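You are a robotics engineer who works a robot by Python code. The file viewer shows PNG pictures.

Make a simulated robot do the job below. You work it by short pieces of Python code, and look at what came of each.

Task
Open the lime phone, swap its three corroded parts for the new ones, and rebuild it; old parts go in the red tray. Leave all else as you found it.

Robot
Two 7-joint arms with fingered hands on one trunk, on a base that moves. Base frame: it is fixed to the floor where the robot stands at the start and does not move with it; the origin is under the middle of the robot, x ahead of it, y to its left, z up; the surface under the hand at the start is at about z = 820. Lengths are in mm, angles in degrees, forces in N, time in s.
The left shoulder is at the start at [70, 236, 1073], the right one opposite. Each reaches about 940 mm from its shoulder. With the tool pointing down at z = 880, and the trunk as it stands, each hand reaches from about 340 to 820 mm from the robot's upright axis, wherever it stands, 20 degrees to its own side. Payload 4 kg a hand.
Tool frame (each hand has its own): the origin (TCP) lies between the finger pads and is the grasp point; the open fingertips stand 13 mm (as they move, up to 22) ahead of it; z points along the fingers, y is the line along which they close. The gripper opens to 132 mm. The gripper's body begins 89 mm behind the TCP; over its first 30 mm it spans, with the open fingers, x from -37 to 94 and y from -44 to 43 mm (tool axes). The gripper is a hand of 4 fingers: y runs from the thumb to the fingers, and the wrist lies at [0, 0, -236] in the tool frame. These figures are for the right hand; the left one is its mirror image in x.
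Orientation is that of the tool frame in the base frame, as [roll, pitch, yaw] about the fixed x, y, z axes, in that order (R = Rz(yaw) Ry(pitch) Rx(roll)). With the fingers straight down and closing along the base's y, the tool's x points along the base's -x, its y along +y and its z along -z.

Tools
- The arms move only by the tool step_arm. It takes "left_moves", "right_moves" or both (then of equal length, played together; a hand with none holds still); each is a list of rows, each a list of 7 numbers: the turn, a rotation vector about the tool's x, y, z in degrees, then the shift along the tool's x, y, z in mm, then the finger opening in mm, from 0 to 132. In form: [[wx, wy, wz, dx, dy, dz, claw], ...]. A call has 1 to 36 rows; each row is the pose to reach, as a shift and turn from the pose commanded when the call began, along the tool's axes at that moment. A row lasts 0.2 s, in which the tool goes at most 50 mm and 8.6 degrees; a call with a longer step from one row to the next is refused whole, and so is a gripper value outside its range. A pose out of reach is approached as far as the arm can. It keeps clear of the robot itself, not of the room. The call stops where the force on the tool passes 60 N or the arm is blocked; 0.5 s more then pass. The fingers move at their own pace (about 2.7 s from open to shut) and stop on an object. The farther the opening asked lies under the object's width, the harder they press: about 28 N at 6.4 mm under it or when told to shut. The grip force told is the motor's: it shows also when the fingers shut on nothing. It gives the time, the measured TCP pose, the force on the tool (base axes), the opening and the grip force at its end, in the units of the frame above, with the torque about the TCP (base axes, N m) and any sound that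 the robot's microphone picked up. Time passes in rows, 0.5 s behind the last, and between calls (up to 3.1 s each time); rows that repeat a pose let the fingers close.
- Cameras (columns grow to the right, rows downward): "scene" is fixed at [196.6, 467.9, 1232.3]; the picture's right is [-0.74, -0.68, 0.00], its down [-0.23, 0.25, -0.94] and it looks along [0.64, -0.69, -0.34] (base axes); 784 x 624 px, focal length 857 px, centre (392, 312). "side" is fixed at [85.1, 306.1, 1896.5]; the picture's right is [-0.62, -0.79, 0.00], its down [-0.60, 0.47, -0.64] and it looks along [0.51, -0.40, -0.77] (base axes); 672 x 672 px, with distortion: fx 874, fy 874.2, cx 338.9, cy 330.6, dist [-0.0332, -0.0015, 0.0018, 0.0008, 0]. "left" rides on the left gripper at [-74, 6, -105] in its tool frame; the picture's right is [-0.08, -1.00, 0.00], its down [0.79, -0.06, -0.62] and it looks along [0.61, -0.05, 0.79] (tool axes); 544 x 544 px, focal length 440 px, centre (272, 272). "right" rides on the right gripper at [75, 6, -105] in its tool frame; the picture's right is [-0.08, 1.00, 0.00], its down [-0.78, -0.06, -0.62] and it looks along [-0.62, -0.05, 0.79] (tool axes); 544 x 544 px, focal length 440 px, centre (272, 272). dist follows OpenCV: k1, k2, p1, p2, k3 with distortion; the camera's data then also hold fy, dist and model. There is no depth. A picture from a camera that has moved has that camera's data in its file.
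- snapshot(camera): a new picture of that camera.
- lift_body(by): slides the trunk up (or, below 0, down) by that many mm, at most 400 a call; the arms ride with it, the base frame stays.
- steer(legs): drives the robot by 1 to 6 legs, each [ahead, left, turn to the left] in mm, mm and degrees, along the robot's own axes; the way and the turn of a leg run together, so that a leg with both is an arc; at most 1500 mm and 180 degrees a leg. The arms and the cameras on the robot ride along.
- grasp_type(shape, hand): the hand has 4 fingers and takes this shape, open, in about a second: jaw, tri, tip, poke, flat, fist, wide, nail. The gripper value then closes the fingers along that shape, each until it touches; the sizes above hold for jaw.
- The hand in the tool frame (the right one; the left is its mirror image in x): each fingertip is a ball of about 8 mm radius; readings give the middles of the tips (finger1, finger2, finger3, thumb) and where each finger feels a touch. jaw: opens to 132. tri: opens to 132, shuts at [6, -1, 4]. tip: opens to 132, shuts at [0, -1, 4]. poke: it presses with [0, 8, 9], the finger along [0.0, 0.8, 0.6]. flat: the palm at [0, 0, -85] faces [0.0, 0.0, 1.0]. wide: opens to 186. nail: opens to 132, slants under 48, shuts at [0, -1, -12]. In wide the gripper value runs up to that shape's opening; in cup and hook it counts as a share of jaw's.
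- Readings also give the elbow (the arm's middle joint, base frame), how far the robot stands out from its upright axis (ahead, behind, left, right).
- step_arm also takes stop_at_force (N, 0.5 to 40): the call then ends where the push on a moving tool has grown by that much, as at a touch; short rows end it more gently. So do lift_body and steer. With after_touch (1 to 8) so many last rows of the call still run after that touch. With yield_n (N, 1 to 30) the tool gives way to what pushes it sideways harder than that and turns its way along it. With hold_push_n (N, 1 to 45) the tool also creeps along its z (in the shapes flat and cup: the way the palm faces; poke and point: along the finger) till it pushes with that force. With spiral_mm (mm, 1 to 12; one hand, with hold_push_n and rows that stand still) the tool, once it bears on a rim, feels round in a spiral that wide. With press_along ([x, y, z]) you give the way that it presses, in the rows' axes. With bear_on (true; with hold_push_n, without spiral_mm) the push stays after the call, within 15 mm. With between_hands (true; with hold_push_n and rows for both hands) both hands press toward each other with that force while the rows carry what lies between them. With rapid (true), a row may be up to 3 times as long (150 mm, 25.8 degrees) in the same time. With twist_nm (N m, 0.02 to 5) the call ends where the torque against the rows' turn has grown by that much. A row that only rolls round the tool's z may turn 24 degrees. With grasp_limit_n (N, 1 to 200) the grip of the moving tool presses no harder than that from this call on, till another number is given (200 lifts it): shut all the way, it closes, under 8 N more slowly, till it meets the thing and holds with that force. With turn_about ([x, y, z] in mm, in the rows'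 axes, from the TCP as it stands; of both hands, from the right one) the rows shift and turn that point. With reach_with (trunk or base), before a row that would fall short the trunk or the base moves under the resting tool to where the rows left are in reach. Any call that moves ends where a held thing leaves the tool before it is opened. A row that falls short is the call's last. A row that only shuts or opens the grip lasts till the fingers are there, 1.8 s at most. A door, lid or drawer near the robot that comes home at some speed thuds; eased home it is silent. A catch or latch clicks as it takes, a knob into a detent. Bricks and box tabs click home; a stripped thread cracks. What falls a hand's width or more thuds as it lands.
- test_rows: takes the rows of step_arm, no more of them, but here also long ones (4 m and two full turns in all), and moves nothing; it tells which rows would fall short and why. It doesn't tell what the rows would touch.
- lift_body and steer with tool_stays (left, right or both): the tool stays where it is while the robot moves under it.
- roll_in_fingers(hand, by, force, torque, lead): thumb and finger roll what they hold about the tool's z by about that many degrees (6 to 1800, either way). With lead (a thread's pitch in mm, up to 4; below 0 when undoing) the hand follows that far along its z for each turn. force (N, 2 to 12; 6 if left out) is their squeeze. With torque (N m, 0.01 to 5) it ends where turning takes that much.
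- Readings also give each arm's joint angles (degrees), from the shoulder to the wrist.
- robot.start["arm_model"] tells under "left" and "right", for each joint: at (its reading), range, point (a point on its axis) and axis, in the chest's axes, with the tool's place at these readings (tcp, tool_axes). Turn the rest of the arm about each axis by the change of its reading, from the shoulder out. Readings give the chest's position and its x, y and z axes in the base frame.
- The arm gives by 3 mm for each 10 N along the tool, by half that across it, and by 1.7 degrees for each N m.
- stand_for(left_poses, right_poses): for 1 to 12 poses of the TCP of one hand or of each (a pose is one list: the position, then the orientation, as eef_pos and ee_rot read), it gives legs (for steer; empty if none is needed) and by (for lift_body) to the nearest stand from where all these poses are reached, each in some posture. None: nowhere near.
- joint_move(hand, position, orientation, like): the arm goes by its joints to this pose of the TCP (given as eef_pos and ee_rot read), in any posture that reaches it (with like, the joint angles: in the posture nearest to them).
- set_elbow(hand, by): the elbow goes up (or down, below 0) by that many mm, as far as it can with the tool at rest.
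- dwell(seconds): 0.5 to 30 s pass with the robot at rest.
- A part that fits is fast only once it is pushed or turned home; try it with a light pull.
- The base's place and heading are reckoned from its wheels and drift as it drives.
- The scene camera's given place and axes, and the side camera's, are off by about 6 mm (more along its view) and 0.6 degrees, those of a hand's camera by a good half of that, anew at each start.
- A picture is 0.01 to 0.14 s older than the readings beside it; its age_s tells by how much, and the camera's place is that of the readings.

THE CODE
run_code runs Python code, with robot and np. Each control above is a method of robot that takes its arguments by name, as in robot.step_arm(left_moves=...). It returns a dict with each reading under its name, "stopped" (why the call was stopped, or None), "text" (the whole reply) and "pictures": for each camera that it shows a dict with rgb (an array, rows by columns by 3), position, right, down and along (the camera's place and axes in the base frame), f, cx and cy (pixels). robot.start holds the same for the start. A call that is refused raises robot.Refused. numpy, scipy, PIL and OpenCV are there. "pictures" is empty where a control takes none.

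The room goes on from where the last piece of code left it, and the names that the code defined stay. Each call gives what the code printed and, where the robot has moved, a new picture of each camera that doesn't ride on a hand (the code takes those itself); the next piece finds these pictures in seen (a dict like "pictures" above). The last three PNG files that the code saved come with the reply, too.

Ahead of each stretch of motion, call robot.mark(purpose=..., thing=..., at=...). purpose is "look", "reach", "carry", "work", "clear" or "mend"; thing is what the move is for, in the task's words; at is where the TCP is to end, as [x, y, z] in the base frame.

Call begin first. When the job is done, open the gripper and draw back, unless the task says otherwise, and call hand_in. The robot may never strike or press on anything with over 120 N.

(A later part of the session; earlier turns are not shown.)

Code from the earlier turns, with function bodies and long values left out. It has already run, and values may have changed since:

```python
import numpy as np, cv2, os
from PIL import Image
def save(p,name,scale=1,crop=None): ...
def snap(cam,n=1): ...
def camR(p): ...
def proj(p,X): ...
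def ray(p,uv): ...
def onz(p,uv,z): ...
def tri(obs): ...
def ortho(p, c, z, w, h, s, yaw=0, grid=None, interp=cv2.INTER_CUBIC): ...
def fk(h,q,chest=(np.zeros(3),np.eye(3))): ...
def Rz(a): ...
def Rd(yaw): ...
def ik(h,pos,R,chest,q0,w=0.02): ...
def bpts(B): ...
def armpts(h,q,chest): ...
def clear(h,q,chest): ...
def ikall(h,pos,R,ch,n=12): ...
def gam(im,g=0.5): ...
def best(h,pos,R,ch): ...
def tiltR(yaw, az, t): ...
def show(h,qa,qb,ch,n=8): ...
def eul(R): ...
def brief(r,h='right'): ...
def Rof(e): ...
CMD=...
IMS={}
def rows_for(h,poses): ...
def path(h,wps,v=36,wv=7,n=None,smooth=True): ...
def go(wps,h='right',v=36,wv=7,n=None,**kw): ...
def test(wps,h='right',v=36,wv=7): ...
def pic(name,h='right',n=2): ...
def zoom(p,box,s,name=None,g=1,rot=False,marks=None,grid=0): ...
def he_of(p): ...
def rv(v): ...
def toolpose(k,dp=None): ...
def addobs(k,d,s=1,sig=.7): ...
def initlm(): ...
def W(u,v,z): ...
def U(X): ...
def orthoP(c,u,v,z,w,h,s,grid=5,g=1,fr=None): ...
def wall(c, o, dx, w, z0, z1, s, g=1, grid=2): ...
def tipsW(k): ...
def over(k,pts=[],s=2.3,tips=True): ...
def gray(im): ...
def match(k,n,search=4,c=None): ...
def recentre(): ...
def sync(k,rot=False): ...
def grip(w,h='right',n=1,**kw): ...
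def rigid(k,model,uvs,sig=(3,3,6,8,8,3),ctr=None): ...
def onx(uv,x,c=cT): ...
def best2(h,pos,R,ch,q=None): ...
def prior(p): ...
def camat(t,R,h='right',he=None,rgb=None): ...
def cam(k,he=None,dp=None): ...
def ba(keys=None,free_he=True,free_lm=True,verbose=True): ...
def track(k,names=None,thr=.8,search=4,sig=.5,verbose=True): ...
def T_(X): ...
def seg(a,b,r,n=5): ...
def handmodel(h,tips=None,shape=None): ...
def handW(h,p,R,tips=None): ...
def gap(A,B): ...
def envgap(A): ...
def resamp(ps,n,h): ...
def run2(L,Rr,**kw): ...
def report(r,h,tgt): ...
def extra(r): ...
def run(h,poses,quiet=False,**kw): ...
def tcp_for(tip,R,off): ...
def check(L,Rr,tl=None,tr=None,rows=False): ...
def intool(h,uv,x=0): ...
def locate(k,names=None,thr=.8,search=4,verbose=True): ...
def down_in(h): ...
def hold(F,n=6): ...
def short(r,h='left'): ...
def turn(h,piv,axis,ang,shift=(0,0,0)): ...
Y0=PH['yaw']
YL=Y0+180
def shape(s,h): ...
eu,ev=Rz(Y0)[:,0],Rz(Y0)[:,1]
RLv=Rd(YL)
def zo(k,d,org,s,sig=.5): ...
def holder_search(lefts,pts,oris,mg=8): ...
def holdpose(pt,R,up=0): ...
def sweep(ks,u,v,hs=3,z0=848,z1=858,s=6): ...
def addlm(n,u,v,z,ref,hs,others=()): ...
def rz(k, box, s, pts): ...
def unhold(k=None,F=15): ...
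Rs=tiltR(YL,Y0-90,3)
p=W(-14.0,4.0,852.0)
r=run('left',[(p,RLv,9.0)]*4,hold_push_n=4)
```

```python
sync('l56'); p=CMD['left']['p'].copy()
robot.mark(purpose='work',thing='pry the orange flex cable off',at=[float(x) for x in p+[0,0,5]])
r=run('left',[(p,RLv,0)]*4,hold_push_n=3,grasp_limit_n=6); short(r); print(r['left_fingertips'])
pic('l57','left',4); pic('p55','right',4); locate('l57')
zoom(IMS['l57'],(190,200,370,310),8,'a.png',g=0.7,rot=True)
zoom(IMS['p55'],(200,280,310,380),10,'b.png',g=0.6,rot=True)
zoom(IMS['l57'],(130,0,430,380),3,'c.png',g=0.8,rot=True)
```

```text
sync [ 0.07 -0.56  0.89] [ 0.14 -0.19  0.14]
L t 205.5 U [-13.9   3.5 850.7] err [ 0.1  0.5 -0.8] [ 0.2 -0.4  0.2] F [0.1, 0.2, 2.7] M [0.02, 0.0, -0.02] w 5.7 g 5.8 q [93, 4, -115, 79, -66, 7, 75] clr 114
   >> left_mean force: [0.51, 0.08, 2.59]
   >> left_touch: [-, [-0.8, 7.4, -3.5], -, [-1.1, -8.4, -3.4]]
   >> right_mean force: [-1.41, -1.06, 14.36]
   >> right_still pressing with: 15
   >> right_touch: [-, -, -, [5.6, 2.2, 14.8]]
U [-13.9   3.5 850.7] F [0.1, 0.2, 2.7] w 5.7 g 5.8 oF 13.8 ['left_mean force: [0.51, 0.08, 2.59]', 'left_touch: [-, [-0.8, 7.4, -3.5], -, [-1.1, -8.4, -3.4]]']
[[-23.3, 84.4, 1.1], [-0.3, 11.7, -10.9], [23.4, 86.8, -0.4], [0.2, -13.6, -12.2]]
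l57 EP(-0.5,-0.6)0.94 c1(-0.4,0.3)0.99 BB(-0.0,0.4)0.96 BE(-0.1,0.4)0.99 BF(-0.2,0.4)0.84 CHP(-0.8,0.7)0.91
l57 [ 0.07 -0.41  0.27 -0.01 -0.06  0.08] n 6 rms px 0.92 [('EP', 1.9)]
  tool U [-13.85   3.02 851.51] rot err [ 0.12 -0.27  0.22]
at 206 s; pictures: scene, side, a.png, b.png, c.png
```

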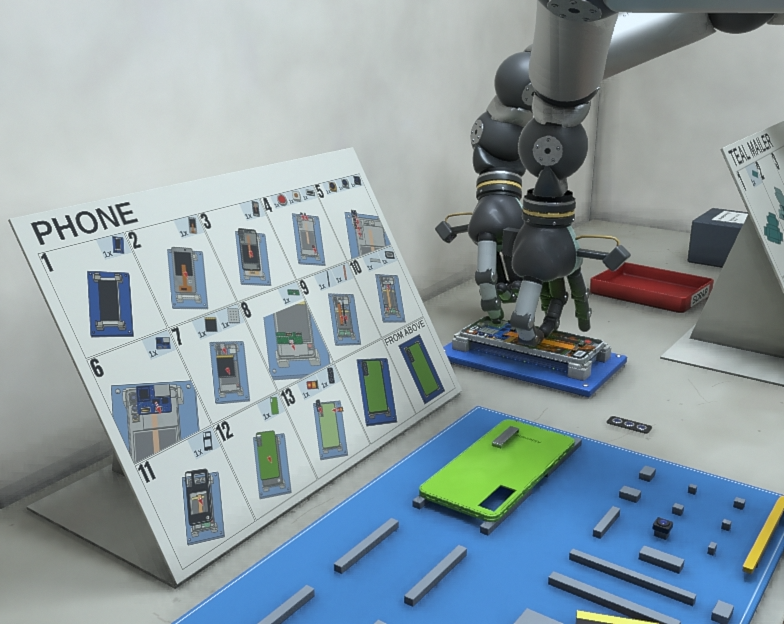

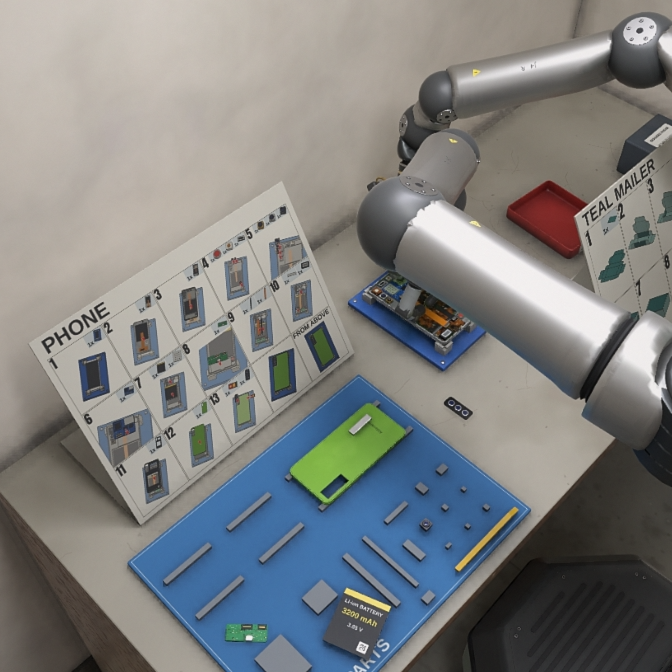

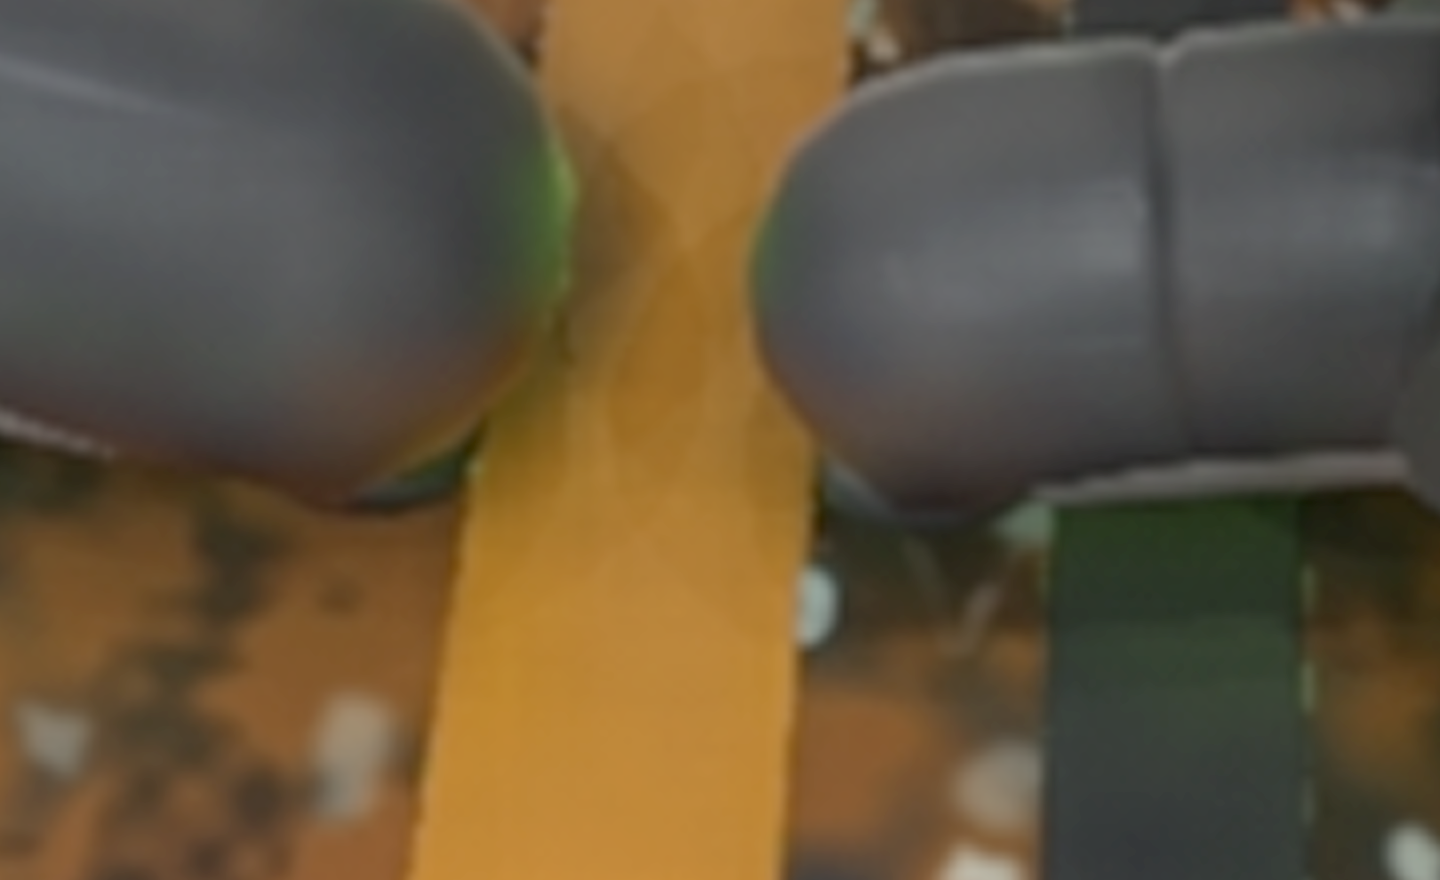

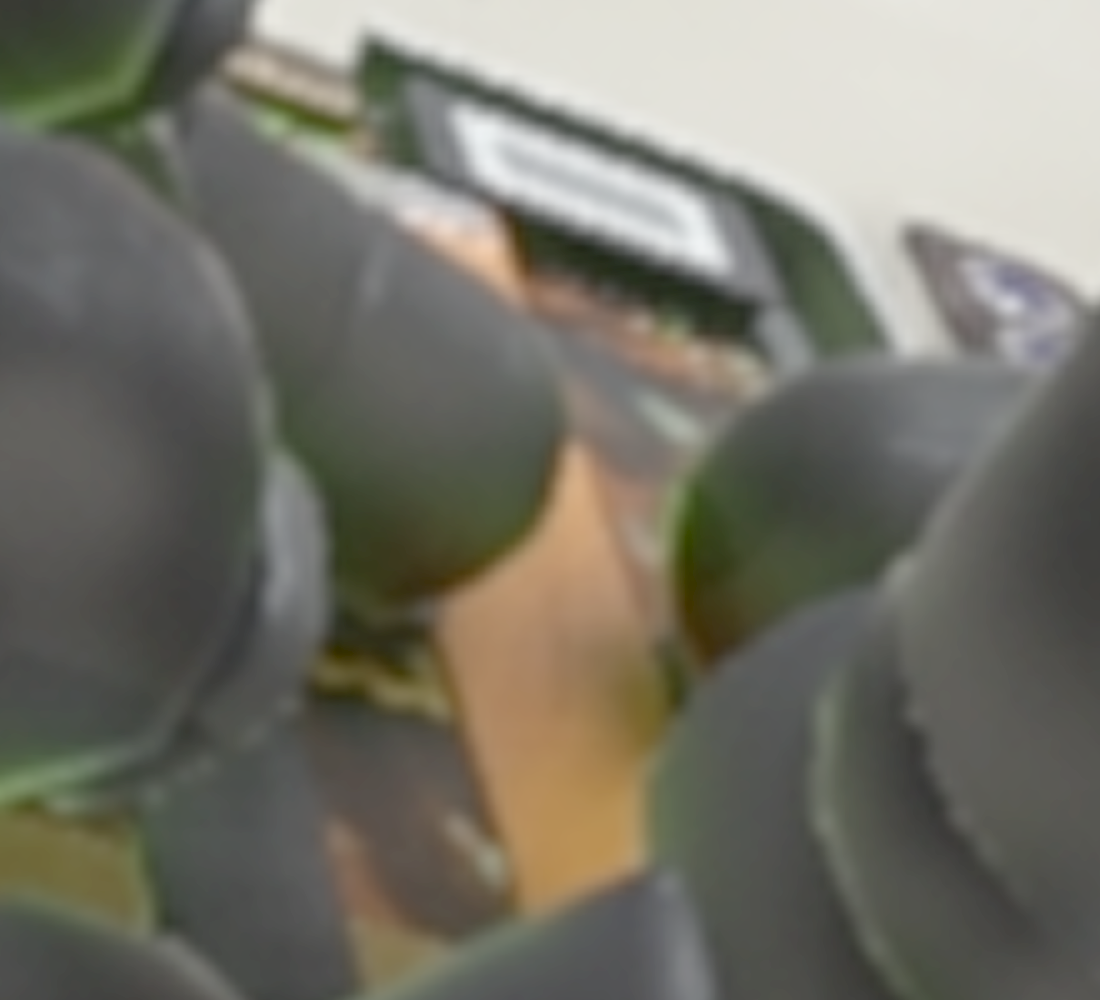

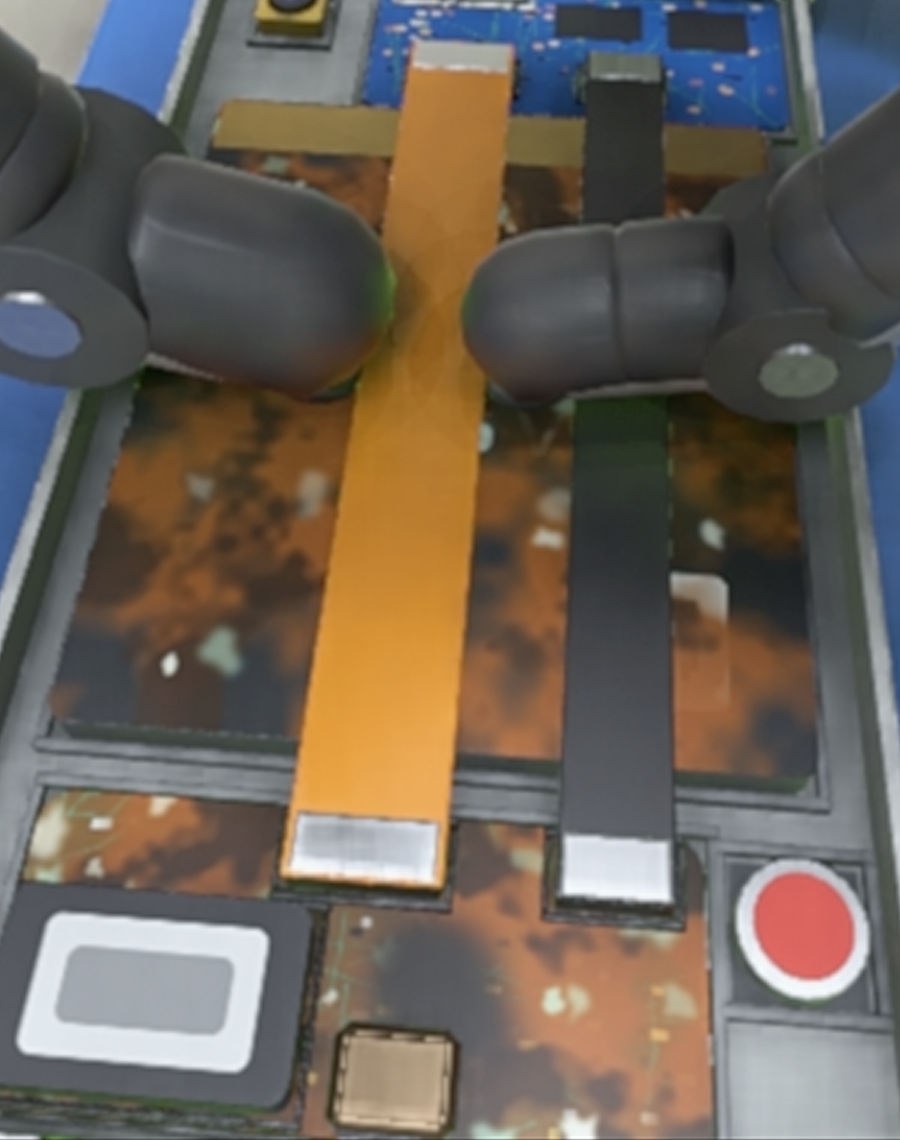

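```python
sync('l57'); p=CMD['left']['p'].copy()
r=run('left',[(p,RLv,0)]*4,hold_push_n=4,grasp_limit_n=9); short(r); print(r['left_fingertips'])
pic('l58','left',4); pic('p56','right',4); locate('l58')
zoom(IMS['l58'],(190,200,370,310),8,'a.png',g=0.7,rot=True)
zoom(IMS['p56'],(200,280,310,380),10,'b.png',g=0.6,rot=True)
```

```text
sync [ 0.11 -0.5   0.81] [ 0.12 -0.27  0.22]
L t 206.6 U [-13.9   3.5 850.7] err [-0.1  0.5 -0.8] [ 0.2 -0.4  0.2] F [0.1, -0.2, 3.5] M [-0.02, -0.02, 0.03] w 5.4 g 8.9 q [93, 4, -115, 79, -66, 7, 75] clr 114
   >> left_mean force: [0.13, -0.47, 4.13]
   >> left_touch: [-, [-0.4, 6.4, -3.5], -, [-0.4, -8.2, -2.8]]
   >> right_mean force: [-1.18, -1.05, 15.48]
   >> right_still pressing with: 15
   >> right_touch: [-, -, -, [6.3, 3.8, 14.0]]
U [-13.9   3.5 850.7] F [0.1, -0.2, 3.5] w 5.4 g 8.9 oF 15.0 ['left_mean force: [0.13, -0.47, 4.13]', 'left_touch: [-, [-0.4, 6.4, -3.5], -, [-0.4, -8.2, -2.8]]']
[[-23.3, 78.5, 2.8], [-0.3, 11.7, -10.9], [23.7, 78.0, 3.1], [0.2, -13.6, -12.2]]
l58 EP(-0.5,-0.5)0.95 c1(-0.5,0.2)0.99 BB(-0.0,0.4)0.95 BE(-0.2,0.4)0.99 BF(-0.2,0.4)0.84 CHP(-0.9,0.7)0.90
l58 [ 0.07 -0.4   0.3  -0.01 -0.06  0.08] n 6 rms px 0.87 [('EP', 1.8)]
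  tool U [-13.84   3.04 851.54] rot err [ 0.13 -0.27  0.23]
at 207 s; pictures: scene, side, a.png, b.png
```

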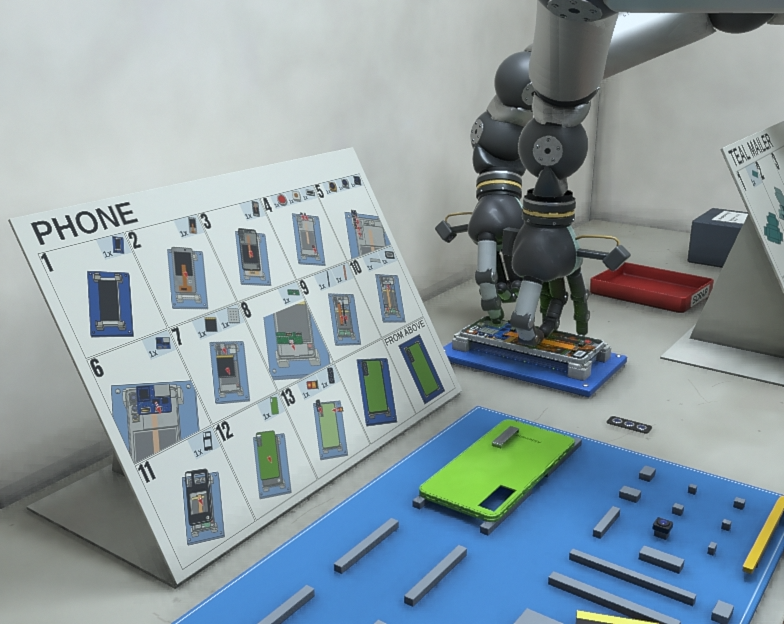

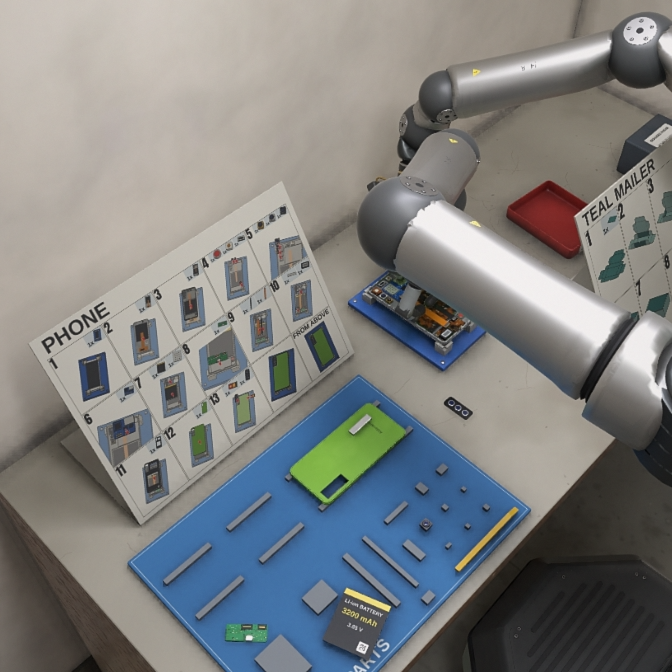

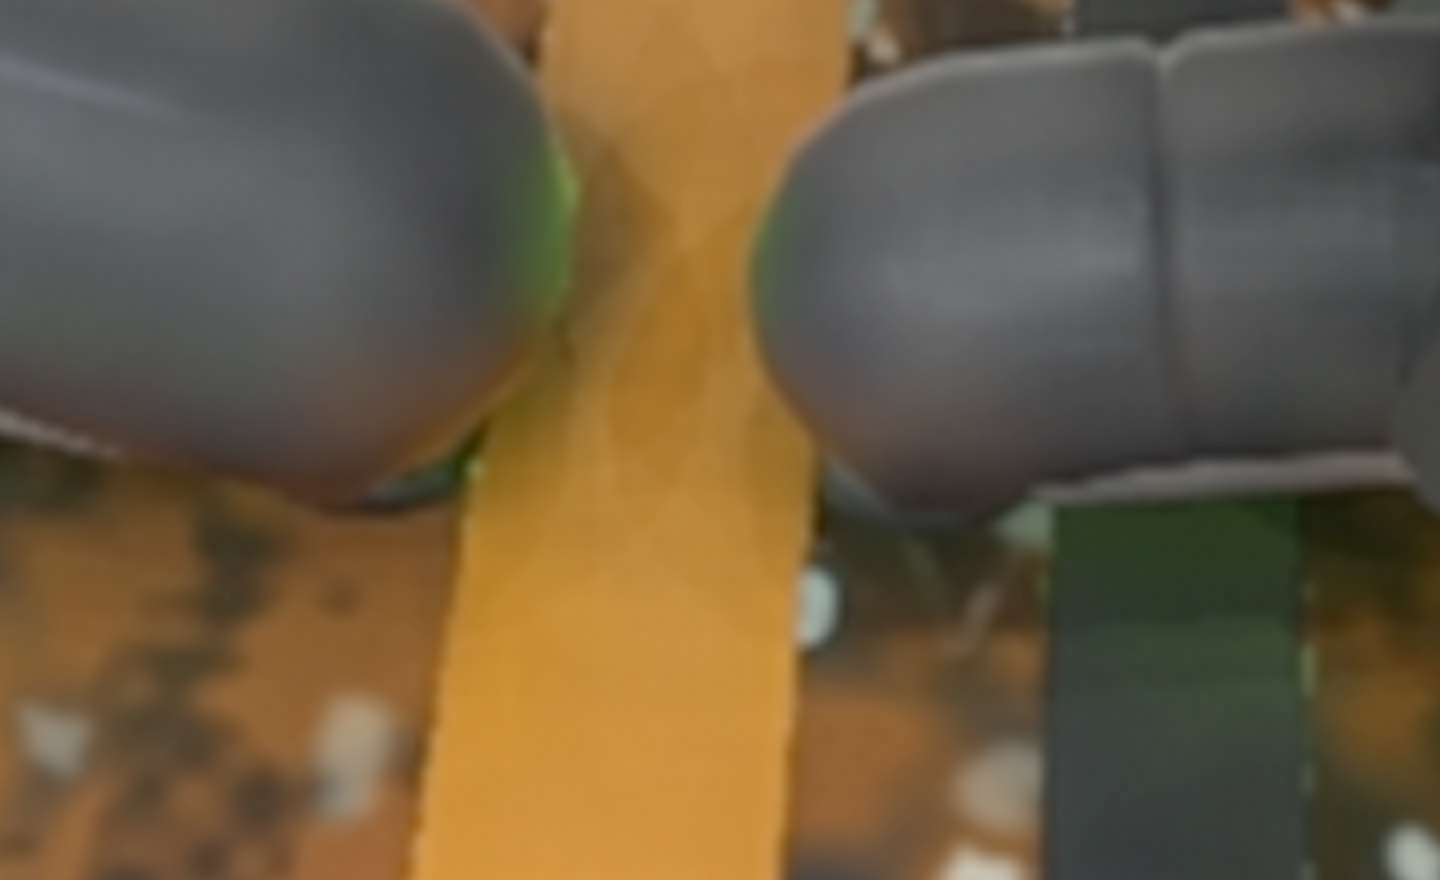

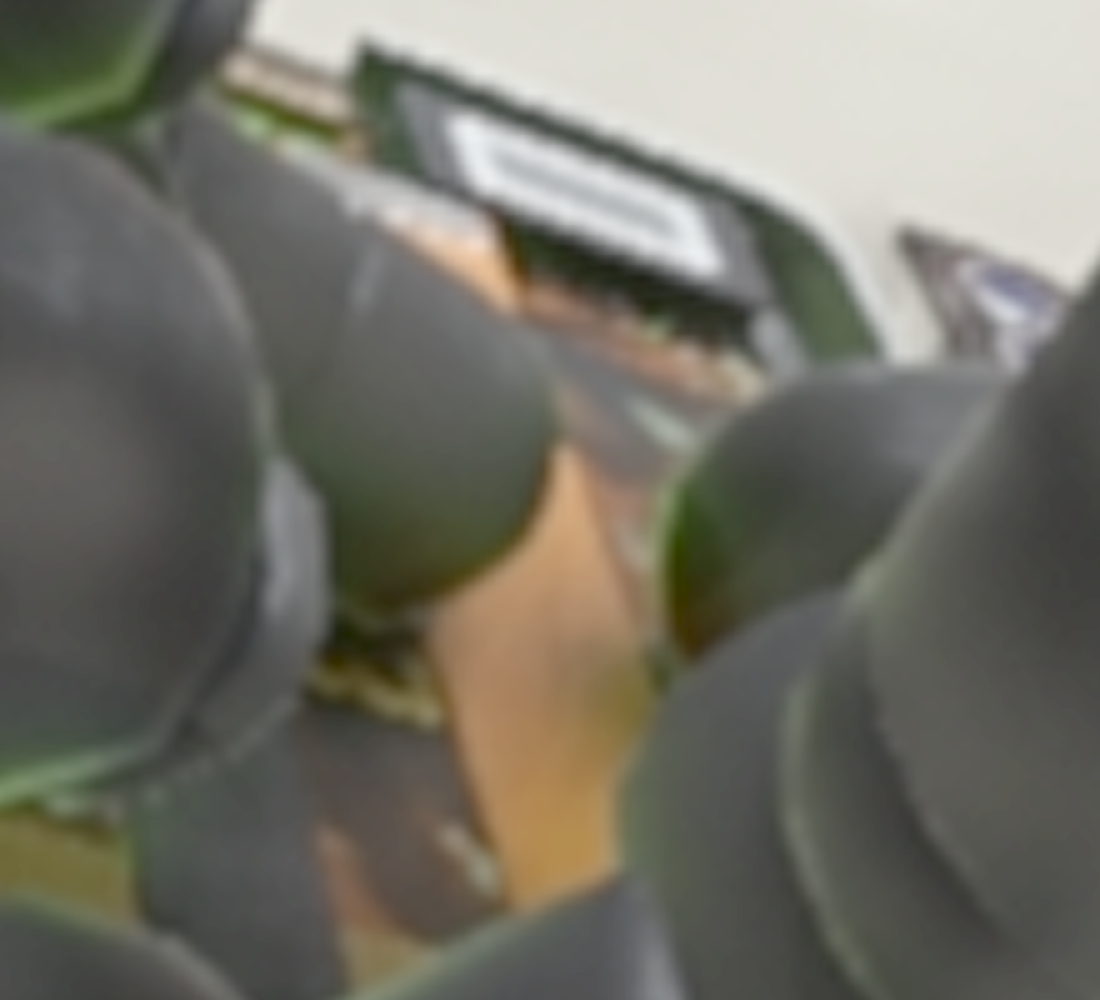

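```python
sync('l58'); p=CMD['left']['p'].copy()
r=run('left',[(p+[0,0,k],RLv,0) for k in (1,2,3,4,5)],stop_at_force=14); short(r); print(r['left_fingertips'])
pic('l59','left',4); pic('p57','right',4); locate('l59')
zoom(IMS['p57'],(200,280,310,380),10,'b.png',g=0.6,rot=True)
zoom(IMS['l59'],(130,0,430,380),3,'c.png',g=0.8,rot=True)
```

```text
sync [ 0.11 -0.48  0.84] [ 0.13 -0.27  0.23]
L t 208.2 U [-13.9   2.2 853.8] err [ 0.1 -0.8 -2.7] [ 0.3 -0.4  0.2] F [-0.5, -0.6, 0.7] M [-0.01, 0.0, 0.0] w 0.0 g 9.0 q [93, 4, -114, 79, -66, 7, 75] clr 116
   >> right_still pressing with: 15
   >> right_touch: [-, -, -, [5.5, 3.4, 13.8]]
   >> stopped in row 5 (left hand): the held thing left the tool; the commanded pose is now the measured one
U [-13.9   2.2 853.8] F [-0.5, -0.6, 0.7] w 0.0 g 9.0 oF 15.5 ['stopped in row 5 (left hand): the held thing left the tool; the commanded pose is now the measured one']
[[-23.5, 78.1, 4.2], [-0.3, 4.7, -12.4], [23.7, 78.0, 3.1], [0.5, -9.0, -13.9]]
l59 EP(-1.6,-1.1)0.92 c1(-1.6,-0.5)0.99 BB(-1.0,-0.7)0.96 BE(-1.0,-0.6)0.99 BF(-1.1,-0.7)0.94 CHP(-1.8,-0.1)0.91
l59 [ 0.67  0.68  0.53 -0.01 -0.04 -0.04] n 6 rms px 0.74 [('EP', 1.3)]
  tool U [-13.26   2.72 854.95] rot err [ 0.15 -0.22  0.11]
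at 208 s; pictures: scene, side, b.png, c.png
```

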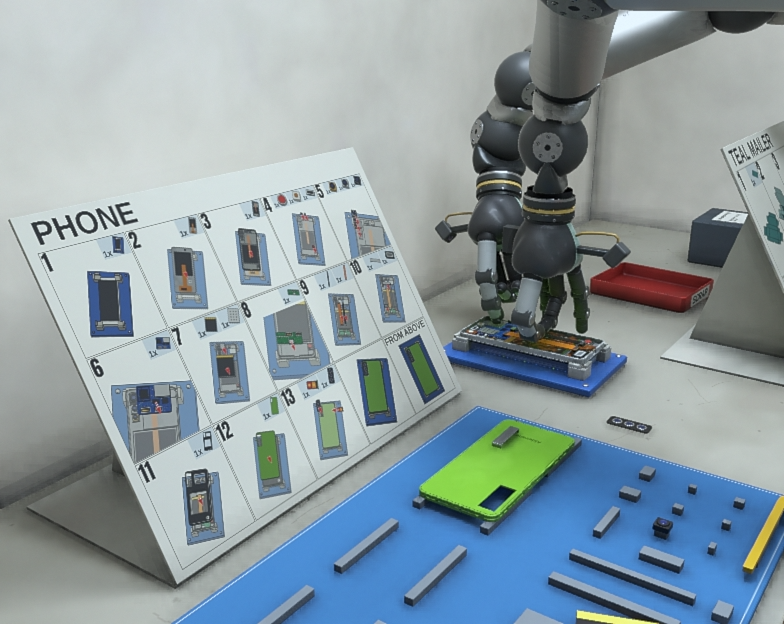

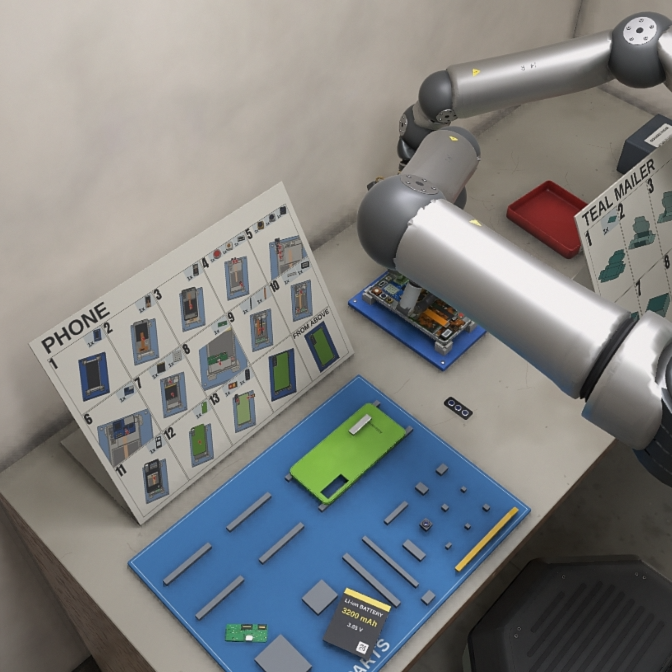

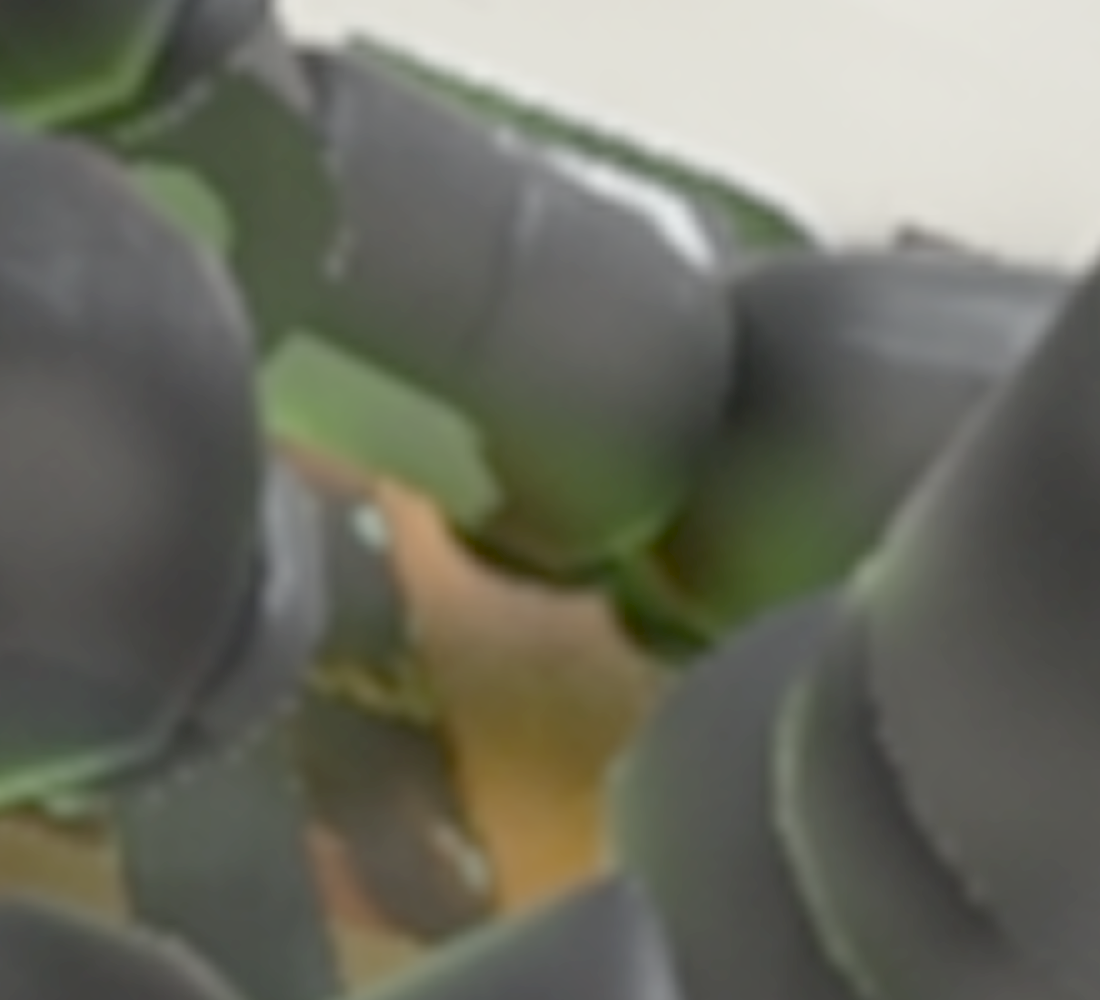

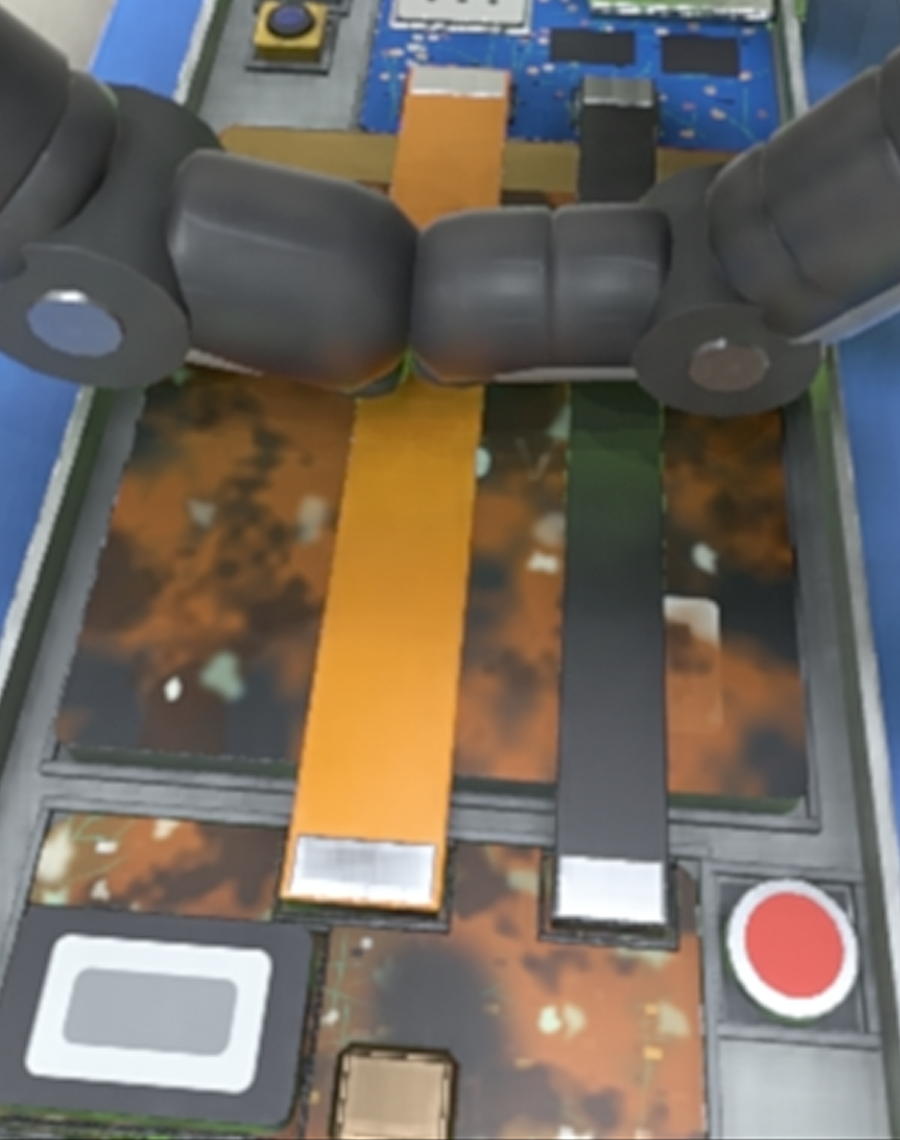

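```python
sync('l59')
R20=tiltR(YL,Y0,20); CN=np.array([-5.5,-1.2,-3.3])
p=tcp_for(W(-14,4.3,856.0),R20,CN)
robot.mark(purpose='mend',thing='orange flex cable (nails slipped off)',at=[float(x) for x in p+[0,0,-2]])
c=CMD['left']
Lp=path('left',[(c['p']+[0,0,2],tiltR(YL,Y0,7),9.5),(p,R20,9.5)],n=4)
if check(Lp,[]):
    r=run('left',Lp,grasp_limit_n=6)
    pic('l60','left',3); locate('l60'); 
    zoom(IMS['l60'],(190,200,370,310),8,'a.png',g=0.7,rot=True)
```

```text
sync [0.54 0.59 1.15] [ 0.15 -0.22  0.11]
rows 4 hand gap min 16 end 19 env L 90 R 124
L t 210.1 U [ -7.2   1.7 853.8] err [ 0.7 -1.3 -1. ] [ 0.  -0.1  0.3] F [0.2, -0.1, 1.1] M [0.01, -0.02, -0.03] w 8.3 g 0.0 q [94, 7, -116, 96, -62, -18, 88] clr 80
   >> right_still pressing with: 15
   >> right_touch: [-, -, -, [6.9, 2.8, 14.0]]
l60 EP(1.2,-0.8)0.91 c1(1.2,-0.0)0.95 BB(1.0,-0.1)0.98 BE(1.0,-0.4)0.98 BF(0.9,-0.1)0.86
l60 [-0.47  0.25 -0.44  0.04 -0.06  0.04] n 5 rms px 0.49 []
  tool U [ -7.89   2.54 853.95] rot err [ 0.07 -0.09  0.24]
at 210 s; pictures: scene, side, a.png
```

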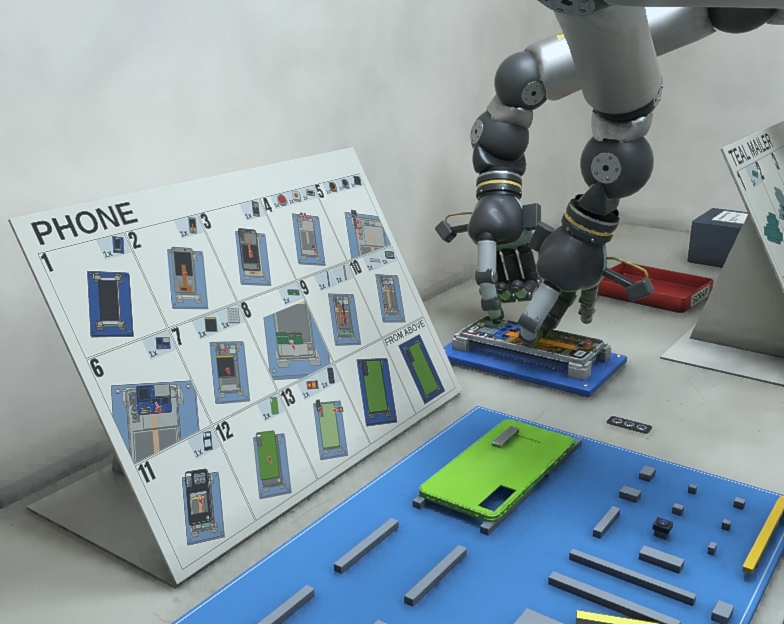

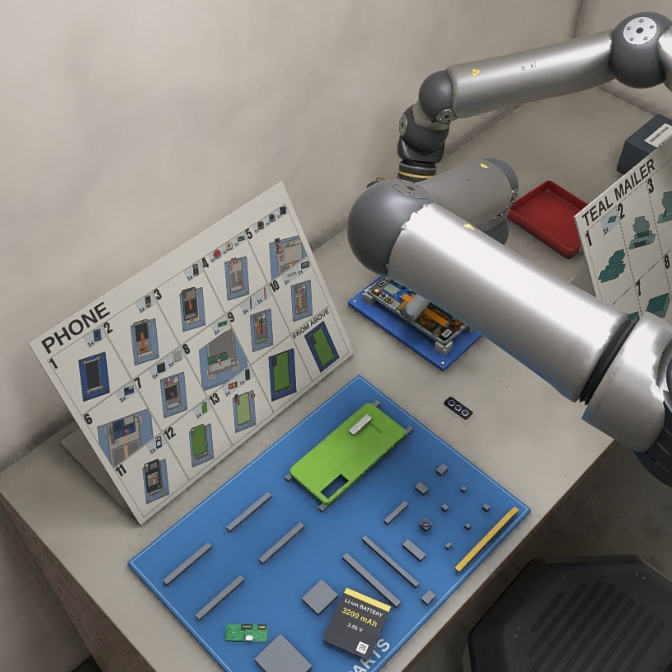

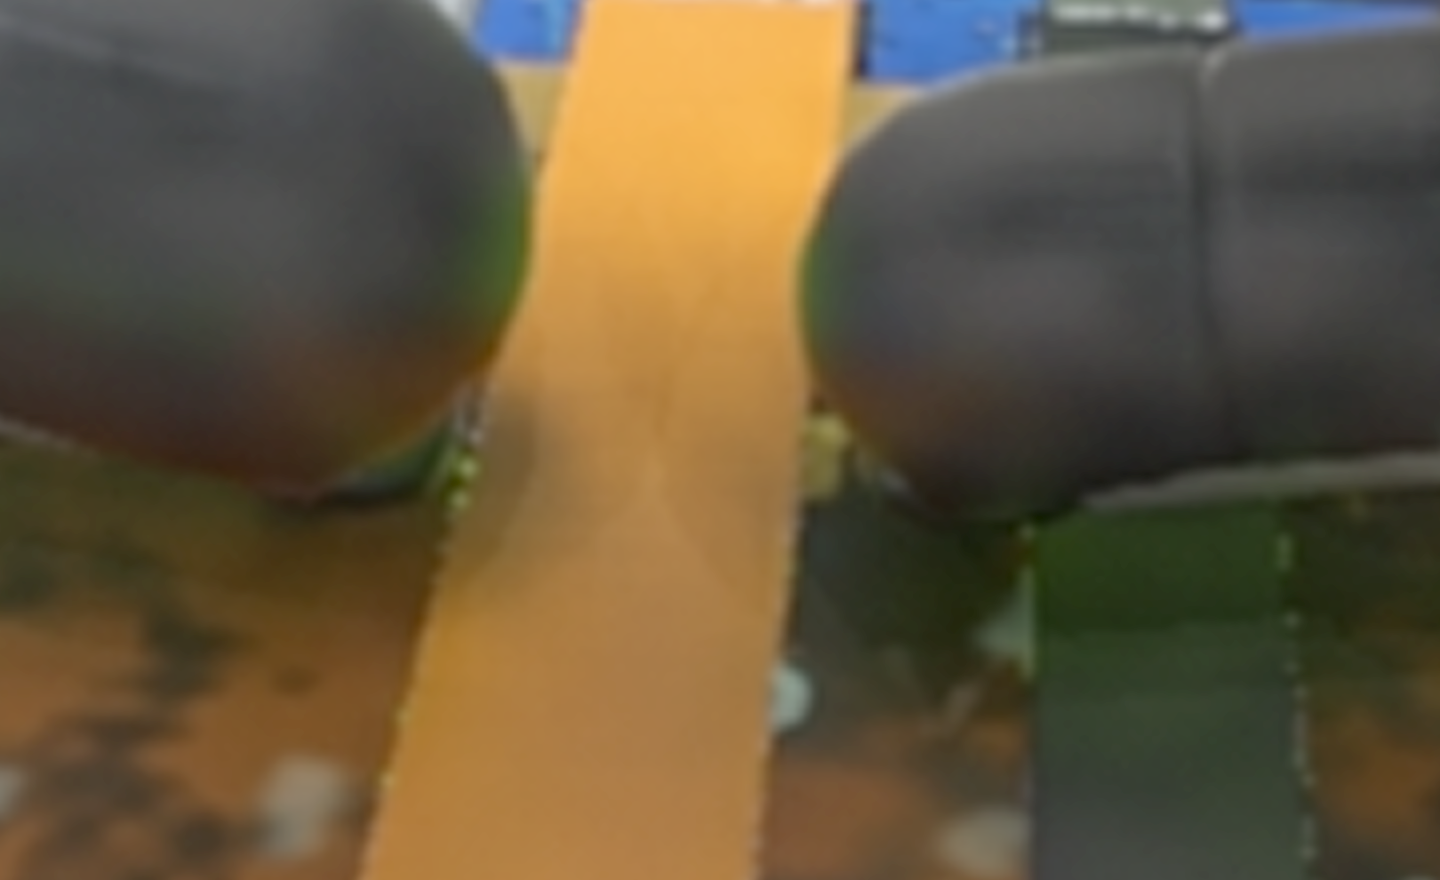

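```python
sync('l60'); p=CMD['left']['p']+0.9*ev
r=run('left',[(p,R20,11.5)]+[(p,R20,11.5)]*4,hold_push_n=3,press_along=down_in('left')); short(r); print(r['left_fingertips'])
pic('l61','left',3); locate('l61'); pic('p58','right',3)
zoom(IMS['l61'],(190,200,370,310),8,'a.png',g=0.7,rot=True)
zoom(IMS['p58'],(200,280,310,380),10,'b.png',g=0.6,rot=True)
```

```text
sync [-0.1  -0.58 -0.83] [ 0.07 -0.09  0.24]
L t 211.3 U [ -7.6   3.5 851.2] err [ 0.3  0.1 -2.8] [ 0.  -0.1  0.4] F [0.3, 0.2, 3.6] M [-0.04, 0.03, 0.01] w 11.9 g 0.1 q [94, 7, -116, 96, -62, -18, 87] clr 81
   >> left_mean force: [0.56, -0.67, 2.95]
   >> left_touch: [-, [-4.7, 13.7, -4.1], -, [-6.3, -8.2, -3.7]]
   >> right_mean force: [-1.24, -1.01, 15.08]
   >> right_still pressing with: 15
   >> right_touch: [-, -, -, [6.0, 2.5, 14.6]]
U [ -7.6   3.5 851.2] F [0.3, 0.2, 3.6] w 11.9 g 0.1 oF 13.4 ['left_mean force: [0.56, -0.67, 2.95]', 'left_touch: [-, [-4.7, 13.7, -4.1], -, [-6.3, -8.2, -3.7]]']
[[-23.0, 100.5, -9.4], [-0.3, 13.5, -11.0], [23.0, 101.8, -12.3], [-0.6, -15.1, -12.4]]
l61 EP(-2.0,0.9)0.90 c1(-2.0,0.1)0.95 BB(-0.7,-0.0)0.99 BE(-0.8,0.4)0.98 BF(-1.1,-0.0)0.87
l61 [ 0.17 -0.26  0.65 -0.01 -0.03 -0.11] n 5 rms px 0.54 []
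  tool U [ -7.33   3.26 852.54] rot err [ 0.04 -0.08  0.16]
at 211 s; pictures: scene, side, a.png, b.png
```

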